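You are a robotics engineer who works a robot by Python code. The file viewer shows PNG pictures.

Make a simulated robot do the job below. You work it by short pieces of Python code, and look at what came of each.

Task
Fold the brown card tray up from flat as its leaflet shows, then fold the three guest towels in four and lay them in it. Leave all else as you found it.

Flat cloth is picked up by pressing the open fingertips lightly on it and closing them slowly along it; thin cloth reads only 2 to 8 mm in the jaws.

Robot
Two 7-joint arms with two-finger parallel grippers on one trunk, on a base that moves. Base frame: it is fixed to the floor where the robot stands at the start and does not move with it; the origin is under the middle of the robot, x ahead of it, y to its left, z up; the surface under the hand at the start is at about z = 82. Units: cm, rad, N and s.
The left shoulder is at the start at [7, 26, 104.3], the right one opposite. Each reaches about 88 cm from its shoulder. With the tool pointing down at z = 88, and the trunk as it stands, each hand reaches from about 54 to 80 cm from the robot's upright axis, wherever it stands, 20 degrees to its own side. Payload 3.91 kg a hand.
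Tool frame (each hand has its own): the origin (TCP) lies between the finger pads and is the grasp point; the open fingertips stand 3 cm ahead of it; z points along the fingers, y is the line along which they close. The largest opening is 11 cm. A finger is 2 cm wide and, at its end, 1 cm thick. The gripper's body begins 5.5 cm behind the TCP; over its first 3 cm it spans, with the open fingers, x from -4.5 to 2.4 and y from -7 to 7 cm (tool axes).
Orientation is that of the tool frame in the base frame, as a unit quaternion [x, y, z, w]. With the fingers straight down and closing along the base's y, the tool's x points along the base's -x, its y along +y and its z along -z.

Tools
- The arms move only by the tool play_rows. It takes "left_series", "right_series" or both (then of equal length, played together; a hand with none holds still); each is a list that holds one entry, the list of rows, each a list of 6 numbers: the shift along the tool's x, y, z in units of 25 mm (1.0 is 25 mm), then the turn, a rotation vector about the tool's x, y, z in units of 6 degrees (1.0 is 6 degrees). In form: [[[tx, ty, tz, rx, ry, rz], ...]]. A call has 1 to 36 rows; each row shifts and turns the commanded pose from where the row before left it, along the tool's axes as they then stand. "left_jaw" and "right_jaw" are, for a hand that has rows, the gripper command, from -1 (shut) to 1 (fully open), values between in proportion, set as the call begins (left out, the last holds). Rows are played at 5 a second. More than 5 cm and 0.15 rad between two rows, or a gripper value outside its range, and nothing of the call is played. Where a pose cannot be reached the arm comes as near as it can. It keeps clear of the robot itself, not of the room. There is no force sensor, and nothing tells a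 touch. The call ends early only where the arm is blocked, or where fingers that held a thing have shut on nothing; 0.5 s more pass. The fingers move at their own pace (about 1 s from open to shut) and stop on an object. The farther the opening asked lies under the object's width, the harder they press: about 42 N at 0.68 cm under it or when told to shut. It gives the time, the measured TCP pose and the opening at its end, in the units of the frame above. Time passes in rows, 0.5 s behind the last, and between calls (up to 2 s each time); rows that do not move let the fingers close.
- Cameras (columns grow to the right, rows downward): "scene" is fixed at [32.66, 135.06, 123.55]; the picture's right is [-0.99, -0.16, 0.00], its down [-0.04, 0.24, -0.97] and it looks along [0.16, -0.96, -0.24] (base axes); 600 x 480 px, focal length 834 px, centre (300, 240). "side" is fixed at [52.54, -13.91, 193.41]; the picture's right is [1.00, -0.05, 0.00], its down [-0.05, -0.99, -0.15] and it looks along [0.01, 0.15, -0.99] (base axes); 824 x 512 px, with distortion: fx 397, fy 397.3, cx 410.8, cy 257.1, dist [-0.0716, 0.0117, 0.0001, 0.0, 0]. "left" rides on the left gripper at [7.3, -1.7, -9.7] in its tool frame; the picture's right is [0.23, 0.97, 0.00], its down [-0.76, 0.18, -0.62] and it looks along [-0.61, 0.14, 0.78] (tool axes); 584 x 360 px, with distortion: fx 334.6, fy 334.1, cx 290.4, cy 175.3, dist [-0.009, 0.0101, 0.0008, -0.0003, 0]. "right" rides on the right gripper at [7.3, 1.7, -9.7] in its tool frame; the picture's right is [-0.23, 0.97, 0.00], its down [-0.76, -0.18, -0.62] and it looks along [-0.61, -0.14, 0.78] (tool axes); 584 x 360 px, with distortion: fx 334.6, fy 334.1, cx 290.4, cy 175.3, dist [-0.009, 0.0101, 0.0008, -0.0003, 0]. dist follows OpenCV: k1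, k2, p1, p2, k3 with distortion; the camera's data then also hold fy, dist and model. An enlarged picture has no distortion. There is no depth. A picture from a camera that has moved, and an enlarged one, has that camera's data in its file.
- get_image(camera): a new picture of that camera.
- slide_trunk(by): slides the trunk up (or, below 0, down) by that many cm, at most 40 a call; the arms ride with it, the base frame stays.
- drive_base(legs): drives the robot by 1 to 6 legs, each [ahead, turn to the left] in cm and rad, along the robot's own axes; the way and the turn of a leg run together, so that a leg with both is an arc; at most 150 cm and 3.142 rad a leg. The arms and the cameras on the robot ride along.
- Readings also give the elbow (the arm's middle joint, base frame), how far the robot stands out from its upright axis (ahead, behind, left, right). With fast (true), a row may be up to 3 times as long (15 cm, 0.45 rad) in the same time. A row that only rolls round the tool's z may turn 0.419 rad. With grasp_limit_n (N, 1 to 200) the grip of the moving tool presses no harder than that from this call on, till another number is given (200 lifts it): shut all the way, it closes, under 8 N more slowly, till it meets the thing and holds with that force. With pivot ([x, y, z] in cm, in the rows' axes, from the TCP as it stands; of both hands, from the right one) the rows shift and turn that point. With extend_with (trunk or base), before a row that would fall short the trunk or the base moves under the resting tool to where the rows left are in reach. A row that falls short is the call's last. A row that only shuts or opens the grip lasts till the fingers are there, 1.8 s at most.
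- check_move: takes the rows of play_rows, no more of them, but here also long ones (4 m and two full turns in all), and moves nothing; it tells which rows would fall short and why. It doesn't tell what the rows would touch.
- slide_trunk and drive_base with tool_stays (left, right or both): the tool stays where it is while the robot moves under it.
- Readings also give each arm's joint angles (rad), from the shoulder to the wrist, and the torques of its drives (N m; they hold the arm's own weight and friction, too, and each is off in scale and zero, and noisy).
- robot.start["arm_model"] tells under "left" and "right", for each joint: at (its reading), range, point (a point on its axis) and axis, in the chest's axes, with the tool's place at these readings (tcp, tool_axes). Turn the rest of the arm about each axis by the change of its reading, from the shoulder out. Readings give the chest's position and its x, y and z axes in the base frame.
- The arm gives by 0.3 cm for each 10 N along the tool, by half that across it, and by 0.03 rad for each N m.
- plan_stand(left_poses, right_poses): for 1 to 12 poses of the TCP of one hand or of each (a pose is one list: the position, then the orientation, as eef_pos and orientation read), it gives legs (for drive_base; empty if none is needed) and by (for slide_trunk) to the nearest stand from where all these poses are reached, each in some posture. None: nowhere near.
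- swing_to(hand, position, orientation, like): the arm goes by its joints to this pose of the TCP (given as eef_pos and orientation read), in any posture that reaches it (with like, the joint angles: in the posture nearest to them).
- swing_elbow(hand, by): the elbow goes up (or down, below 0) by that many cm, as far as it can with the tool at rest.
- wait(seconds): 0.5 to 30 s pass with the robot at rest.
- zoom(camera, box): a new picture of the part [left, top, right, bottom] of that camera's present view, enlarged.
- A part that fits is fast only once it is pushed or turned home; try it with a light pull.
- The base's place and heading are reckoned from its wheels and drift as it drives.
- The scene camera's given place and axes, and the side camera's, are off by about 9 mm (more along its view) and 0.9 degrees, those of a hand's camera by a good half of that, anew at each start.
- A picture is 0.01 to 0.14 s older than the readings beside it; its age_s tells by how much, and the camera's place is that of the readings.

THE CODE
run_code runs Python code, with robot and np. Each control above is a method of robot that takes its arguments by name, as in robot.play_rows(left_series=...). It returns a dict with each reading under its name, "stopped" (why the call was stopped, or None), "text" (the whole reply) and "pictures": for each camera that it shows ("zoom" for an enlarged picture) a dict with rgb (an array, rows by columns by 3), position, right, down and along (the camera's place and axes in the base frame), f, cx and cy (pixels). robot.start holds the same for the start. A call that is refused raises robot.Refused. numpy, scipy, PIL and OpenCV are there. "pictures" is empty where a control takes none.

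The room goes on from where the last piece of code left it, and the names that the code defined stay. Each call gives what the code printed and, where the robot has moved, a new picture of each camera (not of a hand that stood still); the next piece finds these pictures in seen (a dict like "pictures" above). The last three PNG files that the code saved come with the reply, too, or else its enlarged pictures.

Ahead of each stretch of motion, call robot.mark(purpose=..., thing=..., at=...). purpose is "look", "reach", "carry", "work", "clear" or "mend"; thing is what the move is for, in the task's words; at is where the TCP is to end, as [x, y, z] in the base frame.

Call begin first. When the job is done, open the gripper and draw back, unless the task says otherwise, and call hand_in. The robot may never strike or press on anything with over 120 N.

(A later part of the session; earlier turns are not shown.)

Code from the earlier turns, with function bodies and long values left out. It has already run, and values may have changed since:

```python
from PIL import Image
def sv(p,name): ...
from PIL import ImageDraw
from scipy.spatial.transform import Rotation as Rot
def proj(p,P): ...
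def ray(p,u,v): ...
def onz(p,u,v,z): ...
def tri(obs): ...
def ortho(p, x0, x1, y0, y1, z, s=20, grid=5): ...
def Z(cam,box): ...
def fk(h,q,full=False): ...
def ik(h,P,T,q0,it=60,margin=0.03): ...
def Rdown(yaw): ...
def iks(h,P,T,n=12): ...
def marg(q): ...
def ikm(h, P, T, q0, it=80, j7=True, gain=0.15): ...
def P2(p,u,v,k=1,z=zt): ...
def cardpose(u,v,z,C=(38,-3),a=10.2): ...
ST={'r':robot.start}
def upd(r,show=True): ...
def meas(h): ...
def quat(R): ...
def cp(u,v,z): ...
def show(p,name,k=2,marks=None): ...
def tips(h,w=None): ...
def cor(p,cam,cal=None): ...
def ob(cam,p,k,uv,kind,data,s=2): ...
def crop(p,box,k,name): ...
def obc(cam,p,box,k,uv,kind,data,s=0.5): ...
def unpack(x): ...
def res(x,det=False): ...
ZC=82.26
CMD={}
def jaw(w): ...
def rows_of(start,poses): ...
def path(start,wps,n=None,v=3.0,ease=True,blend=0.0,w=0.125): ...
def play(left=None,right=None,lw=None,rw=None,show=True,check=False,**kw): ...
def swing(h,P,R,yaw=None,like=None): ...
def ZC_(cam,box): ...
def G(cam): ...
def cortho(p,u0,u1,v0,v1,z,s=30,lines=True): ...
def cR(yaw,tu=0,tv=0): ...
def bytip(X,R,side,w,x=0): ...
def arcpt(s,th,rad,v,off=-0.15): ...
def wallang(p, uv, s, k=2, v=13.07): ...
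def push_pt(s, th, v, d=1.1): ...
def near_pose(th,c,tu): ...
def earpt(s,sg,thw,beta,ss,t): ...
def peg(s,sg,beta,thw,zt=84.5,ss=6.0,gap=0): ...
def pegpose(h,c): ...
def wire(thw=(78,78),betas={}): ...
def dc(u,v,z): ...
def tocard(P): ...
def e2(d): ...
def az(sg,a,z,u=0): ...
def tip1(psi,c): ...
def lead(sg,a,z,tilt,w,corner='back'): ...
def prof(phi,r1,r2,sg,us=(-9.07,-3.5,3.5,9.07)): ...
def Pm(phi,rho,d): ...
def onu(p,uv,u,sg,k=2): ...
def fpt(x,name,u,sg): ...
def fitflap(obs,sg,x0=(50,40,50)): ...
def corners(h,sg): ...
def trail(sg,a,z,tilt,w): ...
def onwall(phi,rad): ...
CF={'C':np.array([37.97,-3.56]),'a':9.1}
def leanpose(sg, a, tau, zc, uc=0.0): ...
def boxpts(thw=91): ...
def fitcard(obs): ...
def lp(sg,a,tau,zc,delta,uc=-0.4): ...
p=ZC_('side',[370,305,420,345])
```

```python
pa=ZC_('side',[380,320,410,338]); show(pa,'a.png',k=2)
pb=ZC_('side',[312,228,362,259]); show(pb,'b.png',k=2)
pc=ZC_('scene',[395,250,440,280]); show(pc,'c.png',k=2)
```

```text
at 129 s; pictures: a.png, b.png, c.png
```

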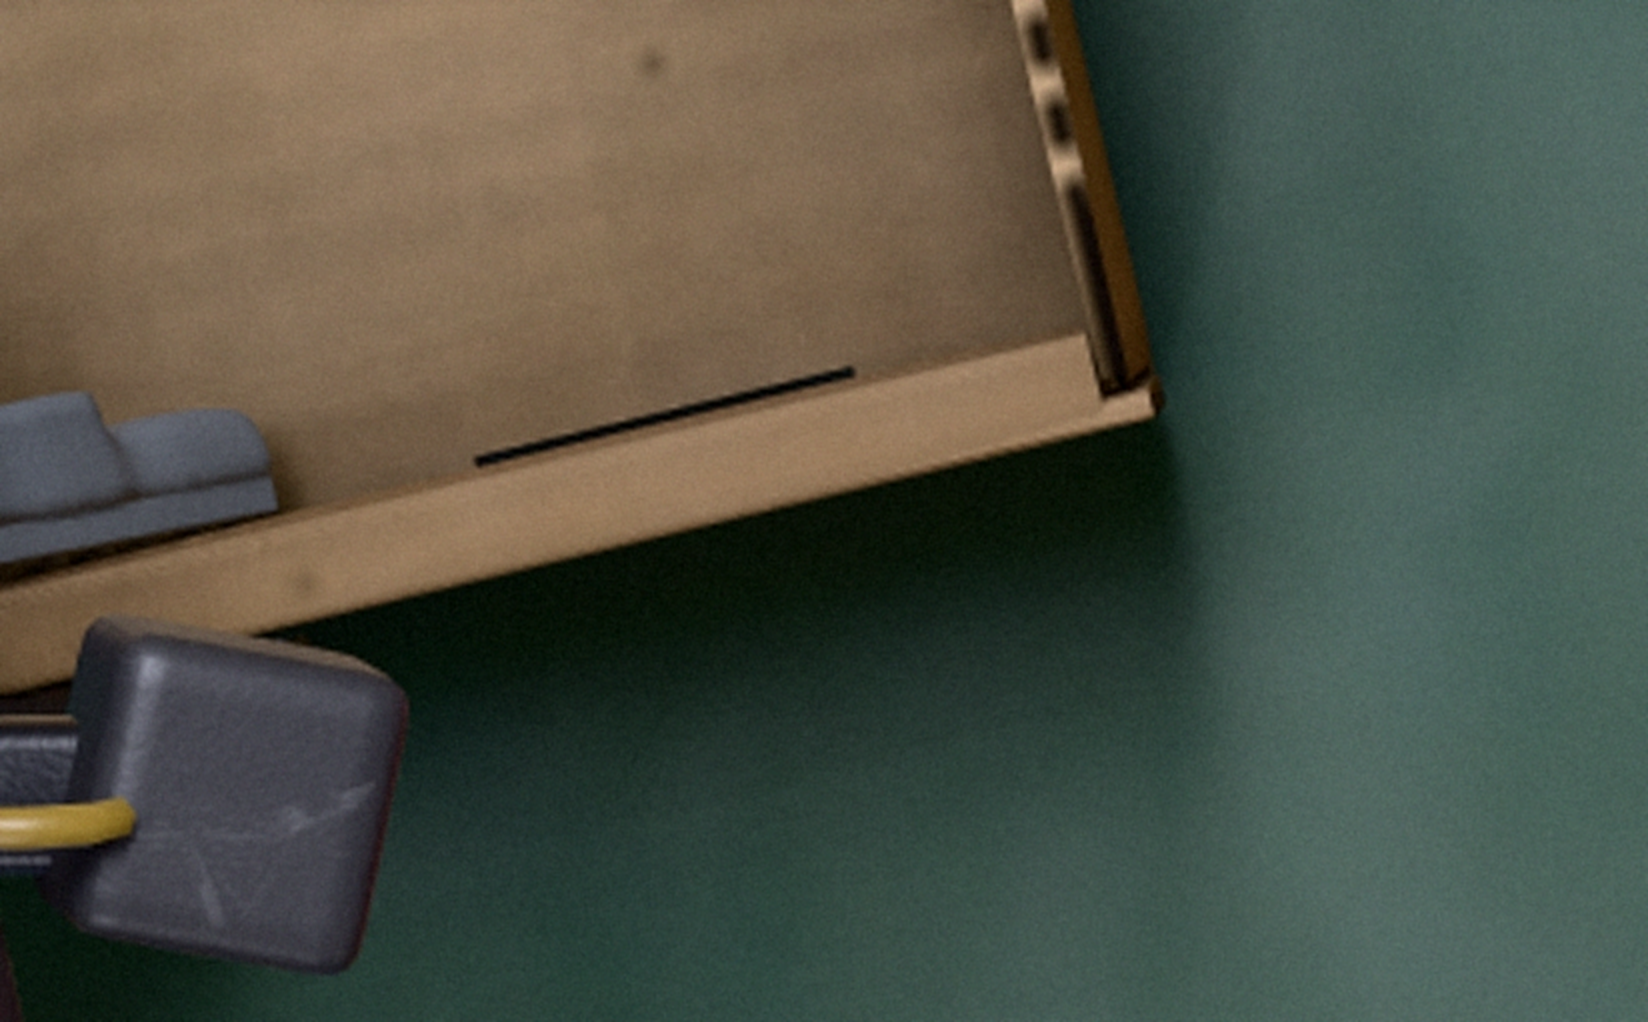

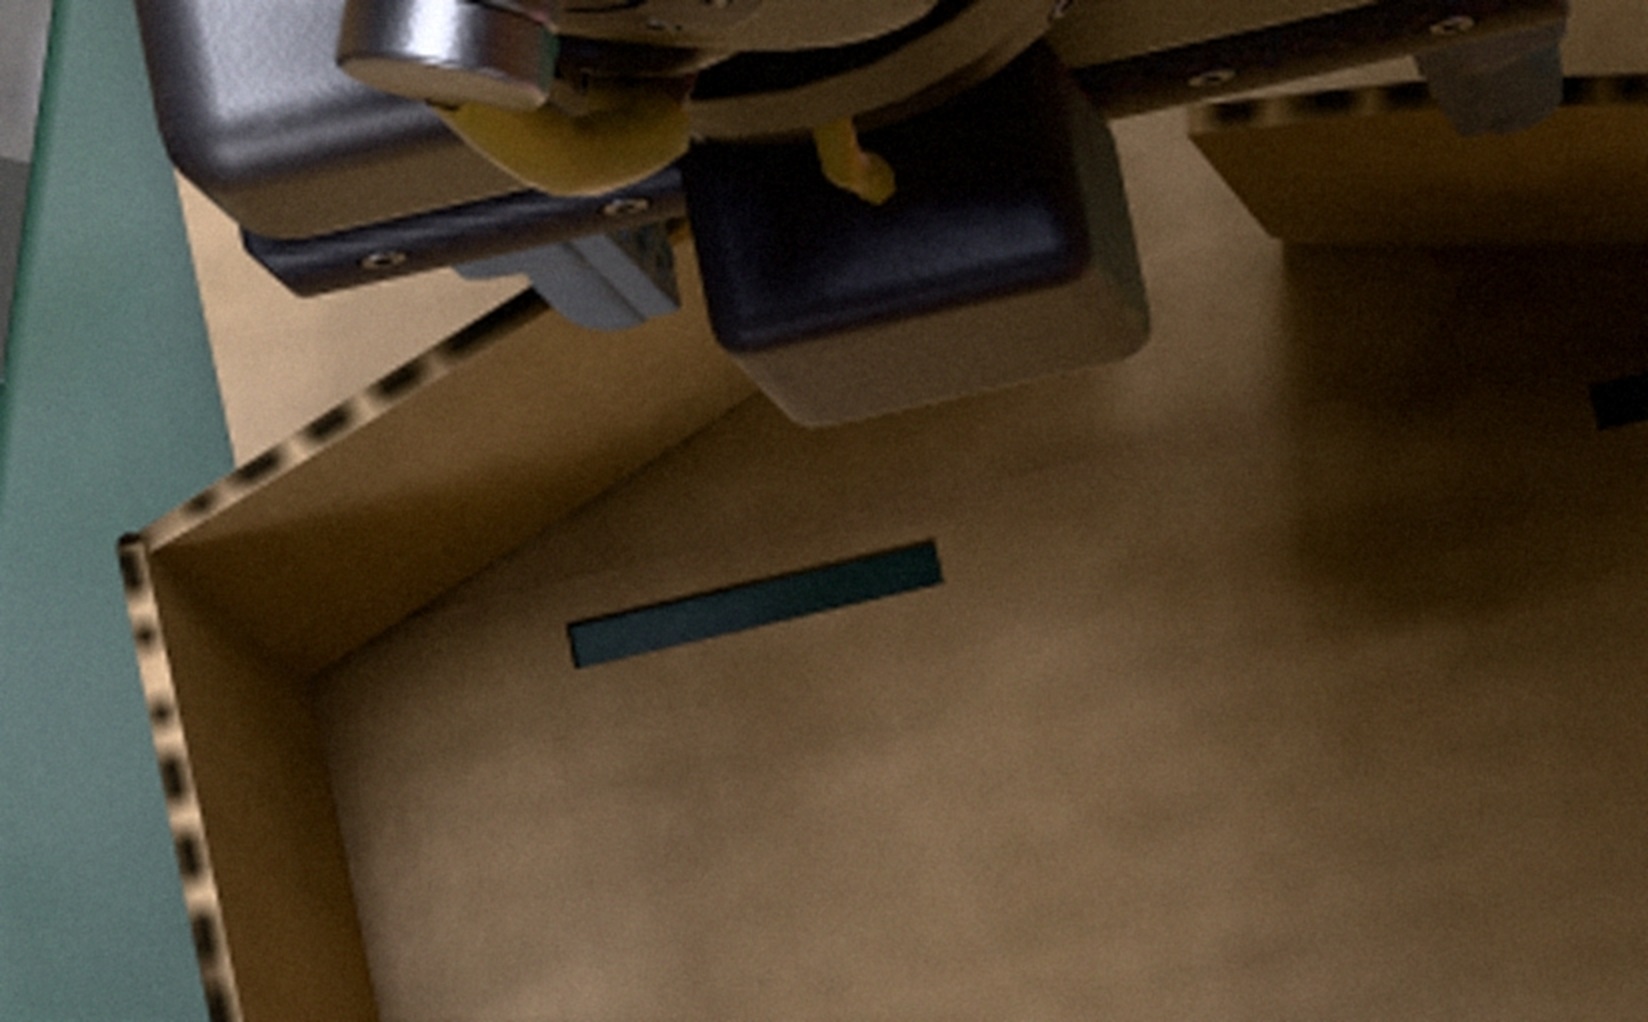

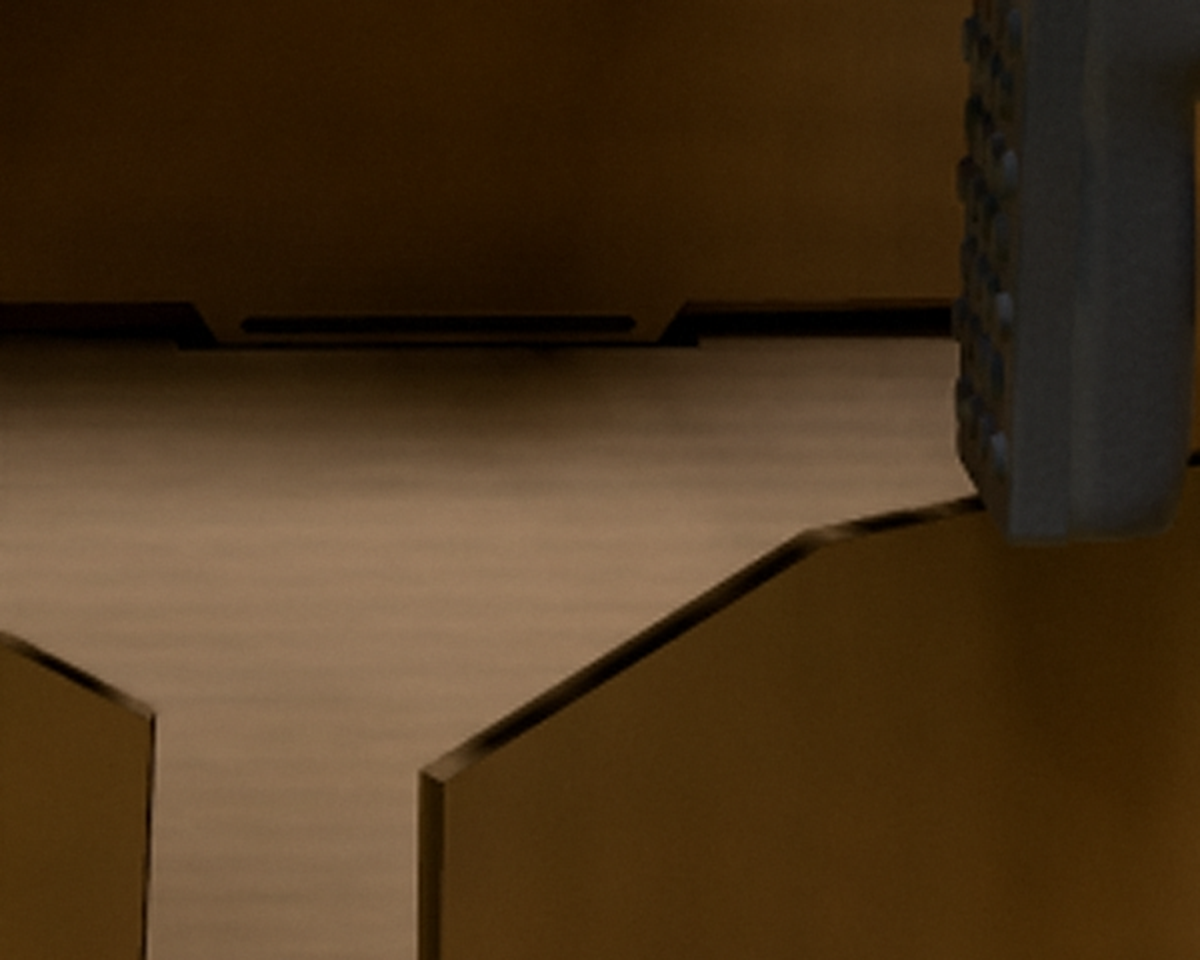

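```python
def px(p,x,y,z,k=2): return onz(p,(x+.5)/k-.5,(y+.5)/k-.5,z)
np.set_printoptions(precision=3,suppress=True)
for n,p,x,y,z in [('Lslot in near',pb,576,668,ZC),('Lslot in mid',pb,942,581,ZC),('Lslot out near',pb,568,625,ZC),('Lslot out mid',pb,933,539,ZC),('Lslot2 in',pb,1599,430,ZC),
   ('bead mid end',pa,476,463,82.42),('bead far end',pa,854,372,82.42),('rim in far',pa,1085,334,89.65),('rim out far',pa,1153,416,89.4),('rim in mid',pa,300,513,89.65),('rim out mid',pa,300,628,89.4),('farwall in top',pa,1098,392,89.3),('farwall in top2',pa,1012,0,89.3),
   ('Rslot near a',pc,178,349,ZC),('Rslot near b',pc,698,347,ZC)]:
    print(n,tocard(px(p,x,y,z)))
print(tocard(meas('right')[0]), np.degrees(Rot.from_matrix(meas('right')[1]@cR(180).T).as_rotvec()))
P,R=meas('right'); w=ST['r']['right_width']
for nm,l in (('inner pad tip',[0,-w/2,3]),('inner pad top',[0,-w/2,-4]),('outer pad tip',[0,w/2,3]),('outer pad top',[0,w/2,-4])): print(nm,tocard(P+R@l))
```

```text
Lslot in near [-6.942 12.504 82.26 ]
Lslot in mid [-3.279 12.521 82.26 ]
Lslot out near [-6.932 12.941 82.26 ]
Lslot out mid [-3.279 12.95  82.26 ]
Lslot2 in [ 3.303 12.5   82.26 ]
bead mid end [  3.311 -12.435  82.42 ]
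bead far end [  6.991 -12.434  82.42 ]
rim in far [  9.378 -12.511  89.65 ]
rim out far [  9.796 -13.353  89.4  ]
rim in mid [  2.256 -12.429  89.65 ]
rim out mid [  2.014 -13.411  89.4  ]
farwall in top [  9.366 -13.037  89.3  ]
farwall in top2 [ 9.408 -9.495 89.3  ]
Rslot near a [ -3.271 -12.308  82.26 ]
Rslot near b [ -6.945 -12.303  82.26 ]
[ -0.605 -12.859  85.99 ] [  2.199 -24.267   0.973]
inner pad tip [  0.625 -12.439  83.238]
inner pad top [ -2.255 -12.231  89.615]
outer pad tip [  0.635 -13.458  83.276]
outer pad top [ -2.246 -13.25   89.653]
at 129 s; pictures: none, as the robot has not moved
```

```python
tgt=lp(-1,-.25,26,2.2,3.5)
robot.mark(purpose='work',thing='right inner wall of the card tray: press its top down',at=list(map(float,tgt[0])))
r=play(right=path(CMD['right'],[tgt],n=3,ease=False),rw=0,grasp_limit_n=5)
p=ZC_('scene',[333,245,383,275]); show(p,'b.png',k=2)
```

```text
t 129.5 stopped None
  left [35.66 10.21 91.77] [0.647, 0.763, -0.003, 0.002] w 7.22 q [ 1.379  0.188 -2.061  1.997 -1.15  -0.382  1.936] tau [12.38 -0.07  4.93  2.47  0.02  0.18 -0.09]
  right [ 40.41 -17.47  85.77] [0.975, 0.093, 0.202, 0.001] w 1.08 q [ 1.176  0.452 -2.107  1.965 -0.864 -0.981 -0.429] tau [ 5.43  4.65 -2.52 -1.24 -0.73  0.2   0.13]
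  TEXT: ["right joints allow a turn about the tool's z of: [6.283, -2.793]"]
   right rows 3 meas-cmd [-0.294  0.133  1.45 ] [0.725 2.967 0.476]
at 130 s; pictures: scene, side, b.png
```

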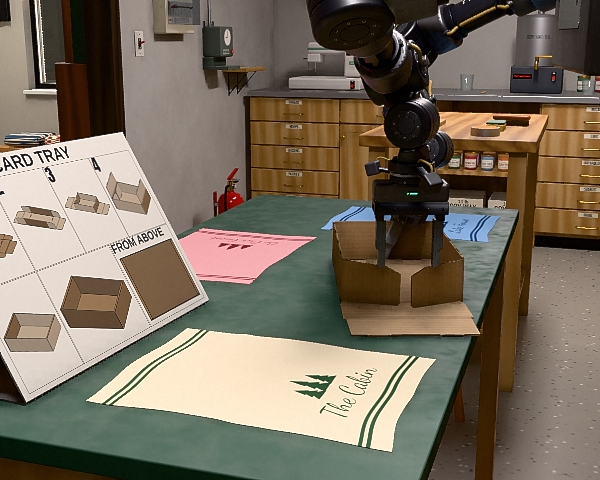

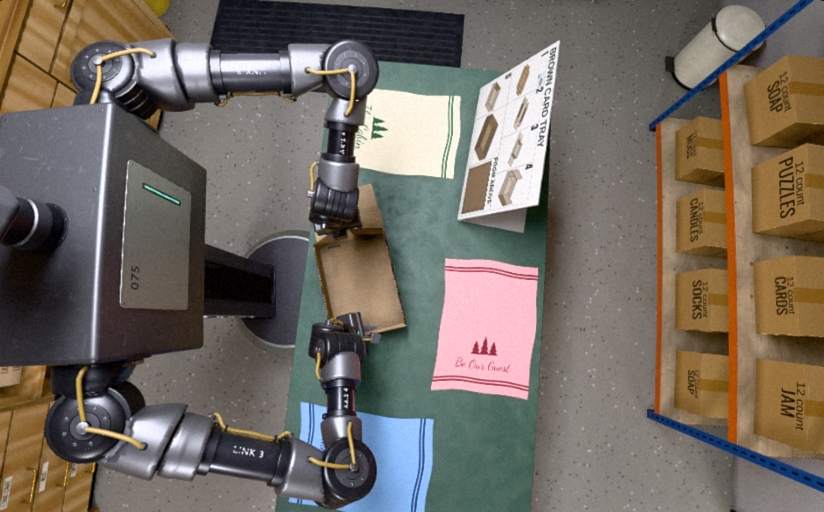

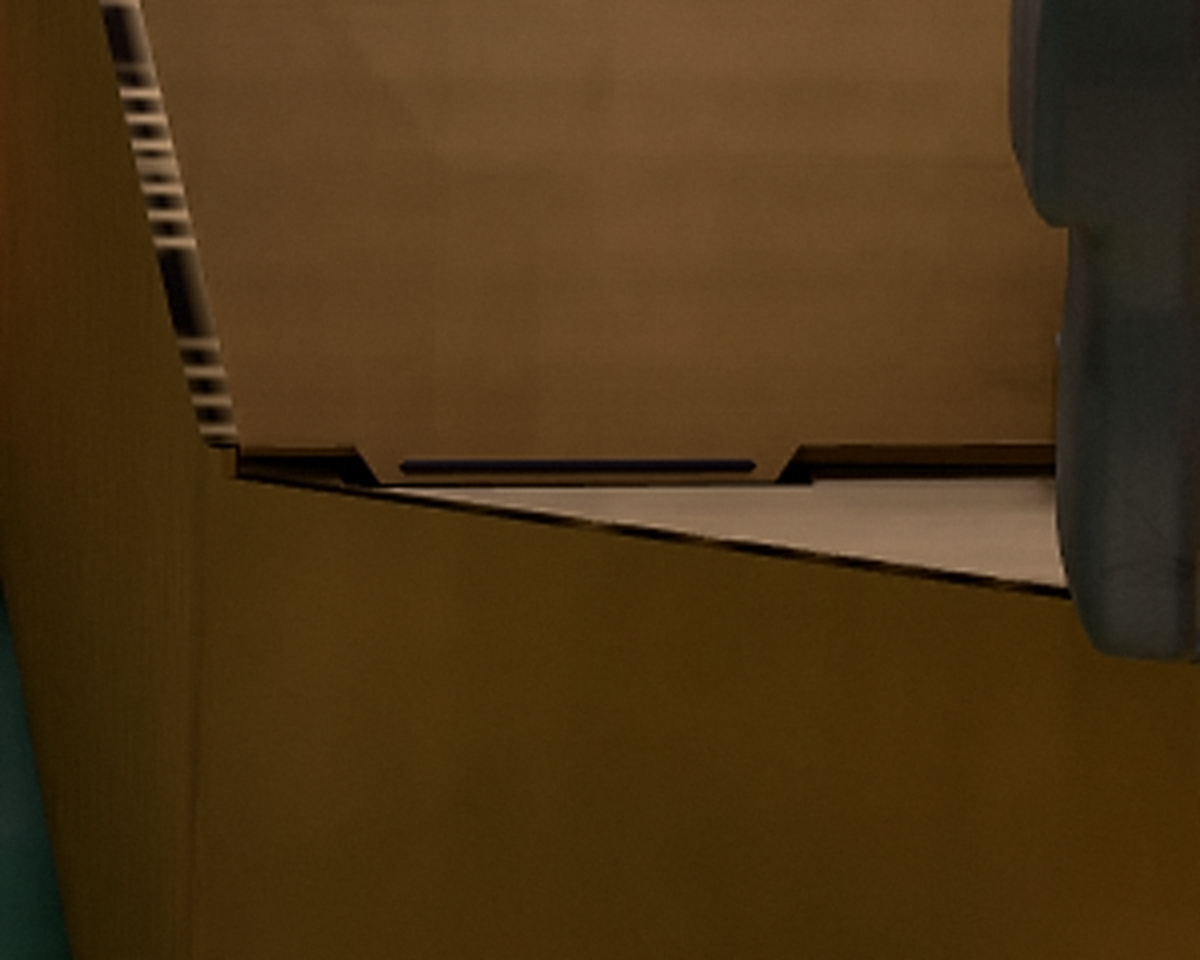

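```python
p=ZC_('scene',[385,215,435,255]); show(p,'a.png',k=2)
p=Z('right',[200,150,350,290]); show(p,'b.png',k=2)
p=ZC_('scene',[326,225,351,245]); show(p,'c.png',k=2)
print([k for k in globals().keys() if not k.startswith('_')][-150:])
```

```text
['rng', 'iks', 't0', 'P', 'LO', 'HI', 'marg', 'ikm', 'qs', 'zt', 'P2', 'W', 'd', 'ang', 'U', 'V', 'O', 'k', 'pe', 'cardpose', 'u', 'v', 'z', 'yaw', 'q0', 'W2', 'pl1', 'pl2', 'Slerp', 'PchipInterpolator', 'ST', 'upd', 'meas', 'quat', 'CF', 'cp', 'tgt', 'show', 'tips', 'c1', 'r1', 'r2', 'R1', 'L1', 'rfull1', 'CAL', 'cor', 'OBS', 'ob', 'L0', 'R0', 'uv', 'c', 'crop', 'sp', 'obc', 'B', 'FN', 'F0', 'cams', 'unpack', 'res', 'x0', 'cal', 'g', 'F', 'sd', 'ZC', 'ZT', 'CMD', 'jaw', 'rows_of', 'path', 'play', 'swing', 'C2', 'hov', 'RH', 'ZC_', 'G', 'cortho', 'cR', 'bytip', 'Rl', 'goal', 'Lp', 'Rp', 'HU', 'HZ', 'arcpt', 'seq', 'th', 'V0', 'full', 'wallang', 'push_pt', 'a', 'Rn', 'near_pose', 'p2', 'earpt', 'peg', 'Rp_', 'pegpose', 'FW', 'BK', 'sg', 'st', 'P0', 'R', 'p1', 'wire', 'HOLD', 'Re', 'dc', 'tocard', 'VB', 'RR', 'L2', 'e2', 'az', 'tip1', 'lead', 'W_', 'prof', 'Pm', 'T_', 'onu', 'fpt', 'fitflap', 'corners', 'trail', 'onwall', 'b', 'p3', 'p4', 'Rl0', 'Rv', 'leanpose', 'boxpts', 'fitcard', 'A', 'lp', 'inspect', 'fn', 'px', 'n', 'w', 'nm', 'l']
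at 130 s; pictures: a.png, b.png, c.png
```

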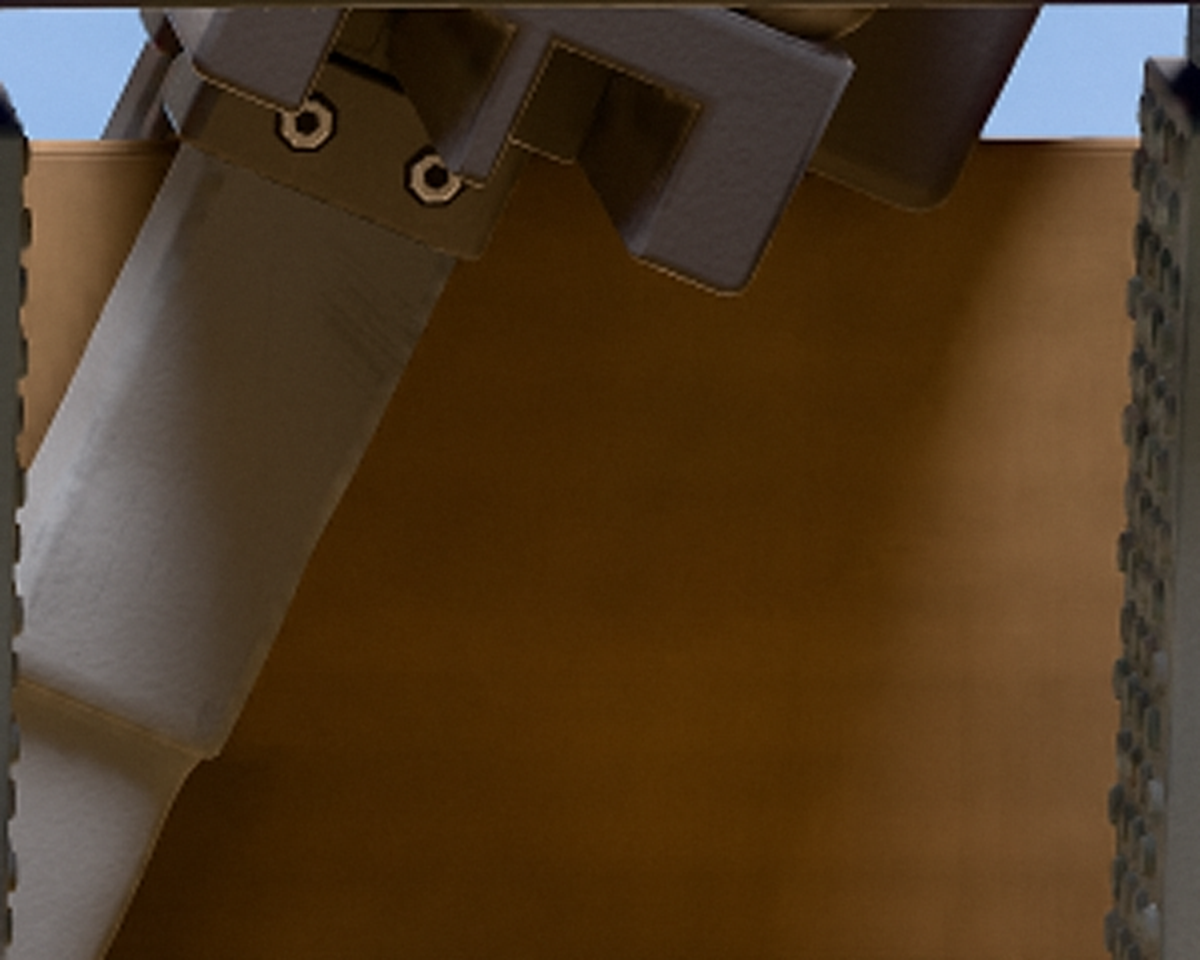

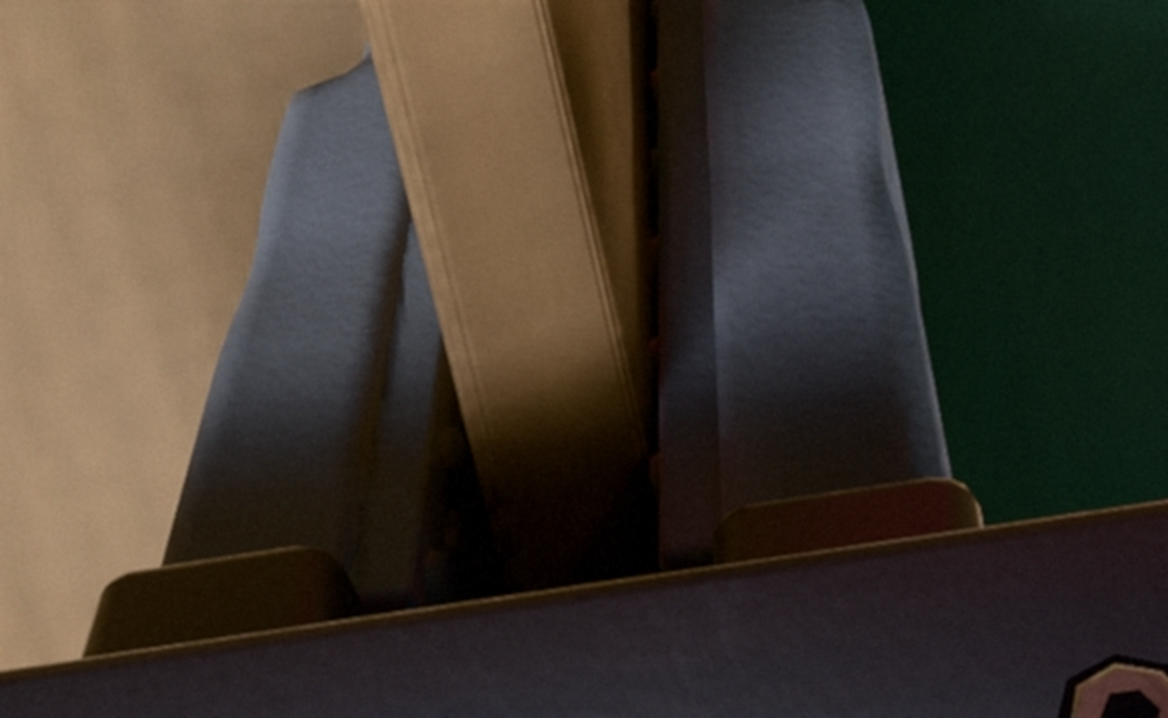

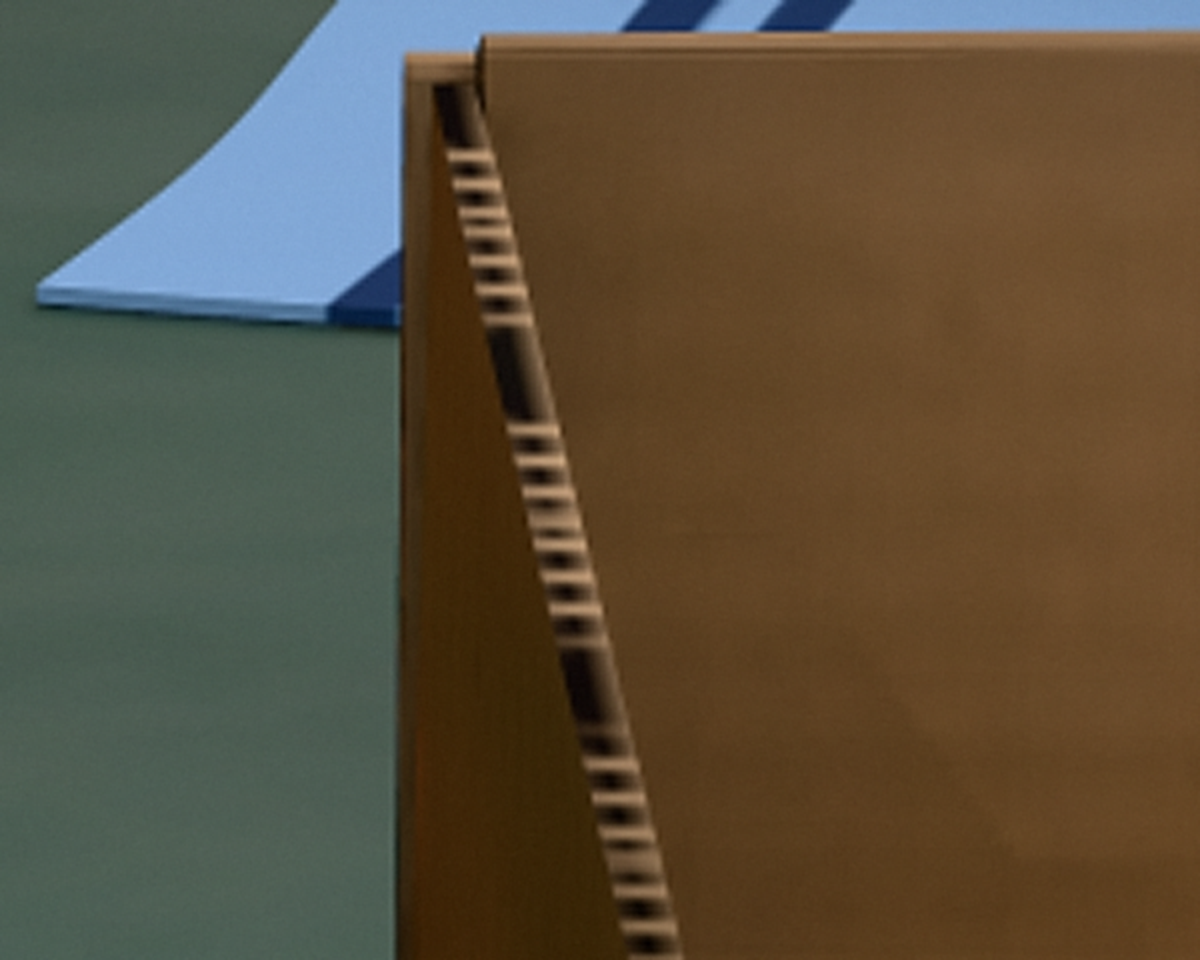

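```python
pA=ZC_('scene',[385,215,435,255]); pB=ZC_('scene',[326,225,351,245]); pC=ZC_('scene',[333,245,383,275])
def onv(p,x,y,v,k=2):
    d=ray(p,(x+.5)/k-.5,(y+.5)/k-.5); o=tocard(p['position']); dd=Rot.from_euler('z',-CF['a'],degrees=True).apply(d)
    return o+dd*(v-o[1])/dd[1]
print('rim top',onv(pA,1050,140,-12.62),onv(pA,60,141,-12.62),onv(pB,600,35,-12.62))
print('outer top',onv(pB,440,54,-13.28),'long wall top',onv(pB,455,86,-13.03))
print('tab tip',onv(pC,580,484,-12.5),'slot edge',onv(pC,580,487,-12.43), 'wall edge',onv(pC,900,445,-12.5))
P,R=meas('right')
def ontool(p,x,y,ty,k=2):
    d=R.T@ray(p,(x+.5)/k-.5,(y+.5)/k-.5); o=R.T@(p['position']-P); return o+d*(ty-o[1])/d[1]
for n,x,y,ty in [('rail corner',742,298,-5.6),('rail in corner',635,255,-5.6),('motor corner',938,213,-5.6),('motor corner',938,213,-4.5),('carriage corner',478,260,-2.0),('carriage corner2',178,138,-2.0),('step',215,757,-1.9),('slider',575,163,-1.0)]:
    t=ontool(pA,x,y,ty); print(n,t,'at wall plane',tocard(P+R@[t[0],-0.3,t[2]]))
print(tocard(P),np.degrees(Rot.from_matrix(R@cR(180).T).as_rotvec()))
for k in ('right_joint torques','right_elbow'): print(k,ST['r'].get(k))
```

```text
rim top [ -8.159 -12.62   89.732] [ -0.46  -12.62   89.753] [  8.674 -12.62   89.745]
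outer top [  9.57  -13.28   89.489] long wall top [  9.494 -13.03   89.353]
tab tip [  5.094 -12.5    82.228] slot edge [  5.099 -12.43   82.223] wall edge [  2.587 -12.5    82.534]
rail corner [-2.244 -5.6   -5.518] at wall plane [ -4.909 -12.449  89.943]
rail in corner [-1.36  -5.6   -5.508] at wall plane [ -4.092 -12.427  90.281]
motor corner [-3.32  -5.6   -6.687] at wall plane [ -6.358 -12.439  90.593]
motor corner [-3.613 -4.5   -6.494] at wall plane [ -6.551 -12.453  90.299]
carriage corner [-1.173 -2.    -4.34 ] at wall plane [ -3.459 -12.46   89.282]
carriage corner2 [ 1.365 -2.    -4.321] at wall plane [ -1.12  -12.396  90.264]
step [-1.01  -1.9    0.078] at wall plane [ -1.567 -12.597  85.289]
slider [-1.781 -1.    -5.146] at wall plane [ -4.336 -12.449  89.784]
[ -0.667 -12.869  85.77 ] [  1.879 -23.232   1.067]
right_joint torques [5.43, 4.65, -2.52, -1.24, -0.73, 0.2, 0.13]
right_elbow [38.9, -40.1, 121.3]
at 130 s; pictures: 228_zoom.png, 229_zoom.png, 230_zoom.png
```

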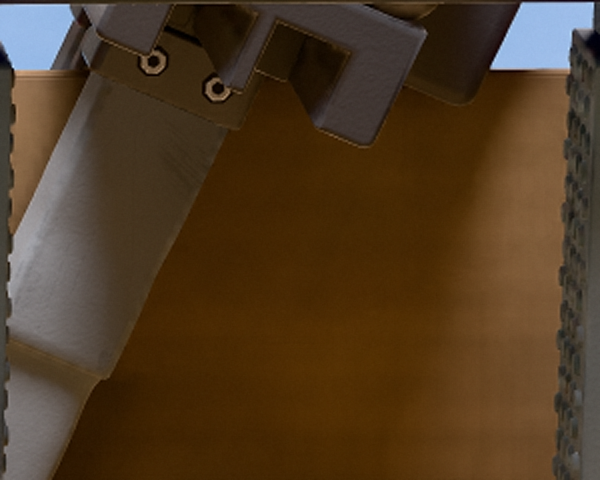

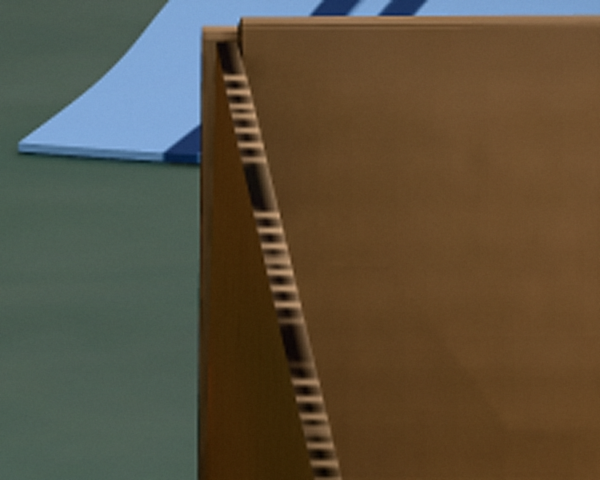

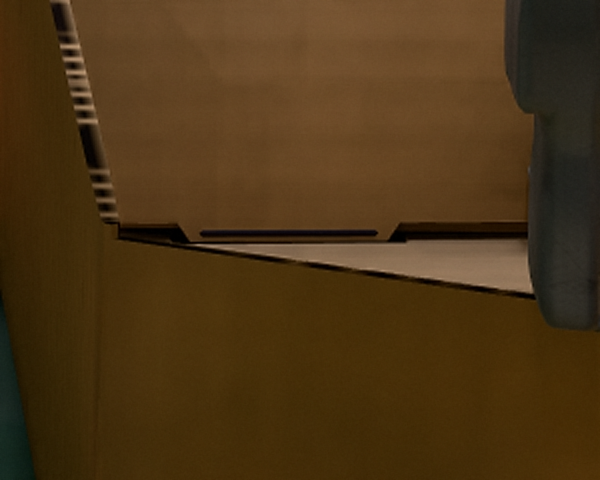

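```python
def gravreg(h,q):
    P,T,pts,axs=fk(h,q,True); g=np.array([0,0,-9.81])
    locs=[(pts[2],3),(pts[3],3),(pts[3],4),(pts[4],4),(pts[5],5),(pts[5]+T[:,2]*10,7)]
    M=np.zeros((7,len(locs)))
    for j,(c,n) in enumerate(locs):
        for i in range(n): M[i,j]=-axs[i]@np.cross((c-pts[i])/100,g)
    return M
v=robot.start; rr=ST['r']
D=[('left',v['left_joint angles'],v['left_joint torques']),('right',v['right_joint angles'],v['right_joint torques']),('left',rr['left_joint angles'],rr['left_joint torques'])]
from scipy.optimize import nnls
Ms=np.vstack([gravreg(h,q) for h,q,t in D[:2]]); ts=np.concatenate([t for h,q,t in D[:2]])
m,rn=nnls(Ms,ts); print(m,rn,Ms@m-ts)
def wrench(h,rr=None):
    rr=rr or ST['r']; q=rr[h+'_joint angles']; P,T,pts,axs=fk(h,q,True)
    J=np.r_[np.cross(axs,(P-pts)/100).T,axs.T]; d=gravreg(h,q)@m-np.array(rr[h+'_joint torques'])
    W=np.diag(1/np.array([.6,.6,.4,.4,.1,.1,.1]))
    w=np.linalg.lstsq(W@J.T,W@d,rcond=None)[0]; return w,d,J.T@w-d
print(wrench('left')); print(wrench('right'))
```

```text
[2.008 3.291 0.    1.161 0.    0.866] 3.861029054657665 [ 2.41   0.561 -0.487  1.263 -0.039  0.068  0.04  -1.441 -1.119 -1.143 -1.517  0.021  0.069 -0.07 ]
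(array([ 7.037,  1.83 ,  9.144, -0.459,  1.143,  0.055]), array([ 7.712, -0.196,  0.144, -0.868, -0.009, -0.178,  0.09 ]), array([-3.074,  1.658,  2.1  , -0.16 , -0.134, -0.031, -0.028]))
(array([ 5.984,  3.225, 33.249, -0.466,  2.871,  0.088]), array([12.734, -3.044,  6.992,  3.637,  0.874, -0.517, -0.13 ]), array([-1.382,  0.904,  1.023, -0.033, -0.033, -0.012, -0.033]))
at 130 s; pictures: none, as the robot has not moved
```

```python
import os
print(os.getcwd(), sorted(os.listdir('.'))[:400])
```

```text
/workdir/runs/start0 ['.link', '.mark', '.new', '.shown', 'a.png', 'b.png', 'c.png', 'now.json', 'pics', 'printed.txt']
at 130 s; pictures: none, as the robot has not moved
```

```python
fs=sorted(os.listdir('pics')); print(len(fs)); print([f for f in fs if int(f.split('_')[0])>=150])
```

```text
612
['150_zoom.json', '150_zoom.png', '153_left.json', '153_left.png', '154_zoom.json', '154_zoom.png', '155_left.json', '155_left.png', '155_right.json', '155_right.png', '155_scene.json', '155_scene.png', '155_side.json', '155_side.png', '158_zoom.json', '158_zoom.png', '159_zoom.json', '159_zoom.png', '160_left.json', '160_left.png', '160_right.json', '160_right.png', '160_scene.json', '160_scene.png', '160_side.json', '160_side.png', '162_right.json', '162_right.png', '163_zoom.json', '163_zoom.png', '164_left.json', '164_left.png', '164_right.json', '164_right.png', '164_scene.json', '164_scene.png', '164_side.json', '164_side.png', '166_right.json', '166_right.png', '167_zoom.json', '167_zoom.png', '168_left.json', '168_left.png', '168_right.json', '168_right.png', '168_scene.json', '168_scene.png', '168_side.json', '168_side.png', '170_right.json', '170_right.png', '171_zoom.json', '171_zoom.png', '172_zoom.json', '172_zoom.png', '173_left.json', '173_left.png',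 '173_right.json', '173_right.png', '173_scene.json', '173_scene.png', '173_side.json', '173_side.png', '175_zoom.json', '175_zoom.png', '176_right.json', '176_right.png', '177_left.json', '177_left.png', '177_right.json', '177_right.png', '177_scene.json', '177_scene.png', '177_side.json', '177_side.png', '179_zoom.json', '179_zoom.png', '180_left.json', '180_left.png', '180_right.json', '180_right.png', '180_scene.json', '180_scene.png', '180_side.json', '180_side.png', '183_zoom.json', '183_zoom.png', '184_left.json', '184_left.png', '184_right.json', '184_right.png', '184_scene.json', '184_scene.png', '184_side.json', '184_side.png', '186_zoom.json', '186_zoom.png', '187_zoom.json', '187_zoom.png', '188_left.json', '188_left.png', '188_right.json', '188_right.png', '188_scene.json', '188_scene.png', '188_side.json', '188_side.png', '190_zoom.json', '190_zoom.png', '191_right.json', '191_right.png', '192_left.json', '192_left.png', '192_right.json', '192_right.png', '192_scene.json', '192_scene.png', '192_side.json', '192_side.png', '194_zoom.json', '194_zoom.png', '195_right.json', '195_right.png', '196_left.json', '196_left.png', '196_right.json', '196_right.png', '196_scene.json', '196_scene.png', '196_side.json', '196_side.png', '197_zoom.json', '197_zoom.png', '198_zoom.json', '198_zoom.png', '199_left.json', '199_left.png', '201_zoom.json', '201_zoom.png', '202_left.json', '202_left.png', '202_right.json', '202_right.png', '202_scene.json', '202_scene.png', '202_side.json', '202_side.png', '204_zoom.json', '204_zoom.png', '205_left.json', '205_left.png', '205_right.json', '205_right.png', '205_scene.json', '205_scene.png', '205_side.json', '205_side.png', '207_zoom.json', '207_zoom.png', '208_zoom.json', '208_zoom.png', '209_left.json', '209_left.png', '209_right.json',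 '209_right.png', '209_scene.json', '209_scene.png', '209_side.json', '209_side.png', '210_scene.json', '210_scene.png', '211_right.json', '211_right.png', '212_left.json', '212_left.png', '213_zoom.json', '213_zoom.png', '214_zoom.json', '214_zoom.png', '215_side.json', '215_side.png', '216_zoom.json', '216_zoom.png', '217_zoom.json', '217_zoom.png', '218_zoom.json', '218_zoom.png', '219_zoom.json', '219_zoom.png', '220_zoom.json', '220_zoom.png', '221_zoom.json', '221_zoom.png', '223_zoom.json', '223_zoom.png', '224_left.json', '224_left.png', '224_right.json', '224_right.png', '224_scene.json', '224_scene.png', '224_side.json', '224_side.png', '225_zoom.json', '225_zoom.png', '226_zoom.json', '226_zoom.png', '227_zoom.json', '227_zoom.png', '228_zoom.json', '228_zoom.png', '229_zoom.json', '229_zoom.png', '230_zoom.json', '230_zoom.png']
at 130 s; pictures: none, as the robot has not moved
```

```python
def sheet(ids,name,cols=3):
    ims=[Image.open(f'pics/{i}_zoom.png').convert('RGB') for i in ids]
    S=Image.new('RGB',(600*cols,480*((len(ims)+cols-1)//cols)))
    for k,(i,im) in enumerate(zip(ids,ims)):
        im=im.copy(); im.thumbnail((600,480)); im=im.point(lambda v:int(255*(v/255)**.7)); ImageDraw.Draw(im).text((4,4),str(i),fill=(255,255,0)); S.paste(im,(600*(k%cols),480*(k//cols)))
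    S.save(name)
sheet([163,167,171,172,175,179],'a.png'); sheet([183,186,187,190,194,197],'b.png'); sheet([198,201,204,207,208,213],'c.png')
```

```text
at 130 s; pictures: a.png, b.png, c.png
```

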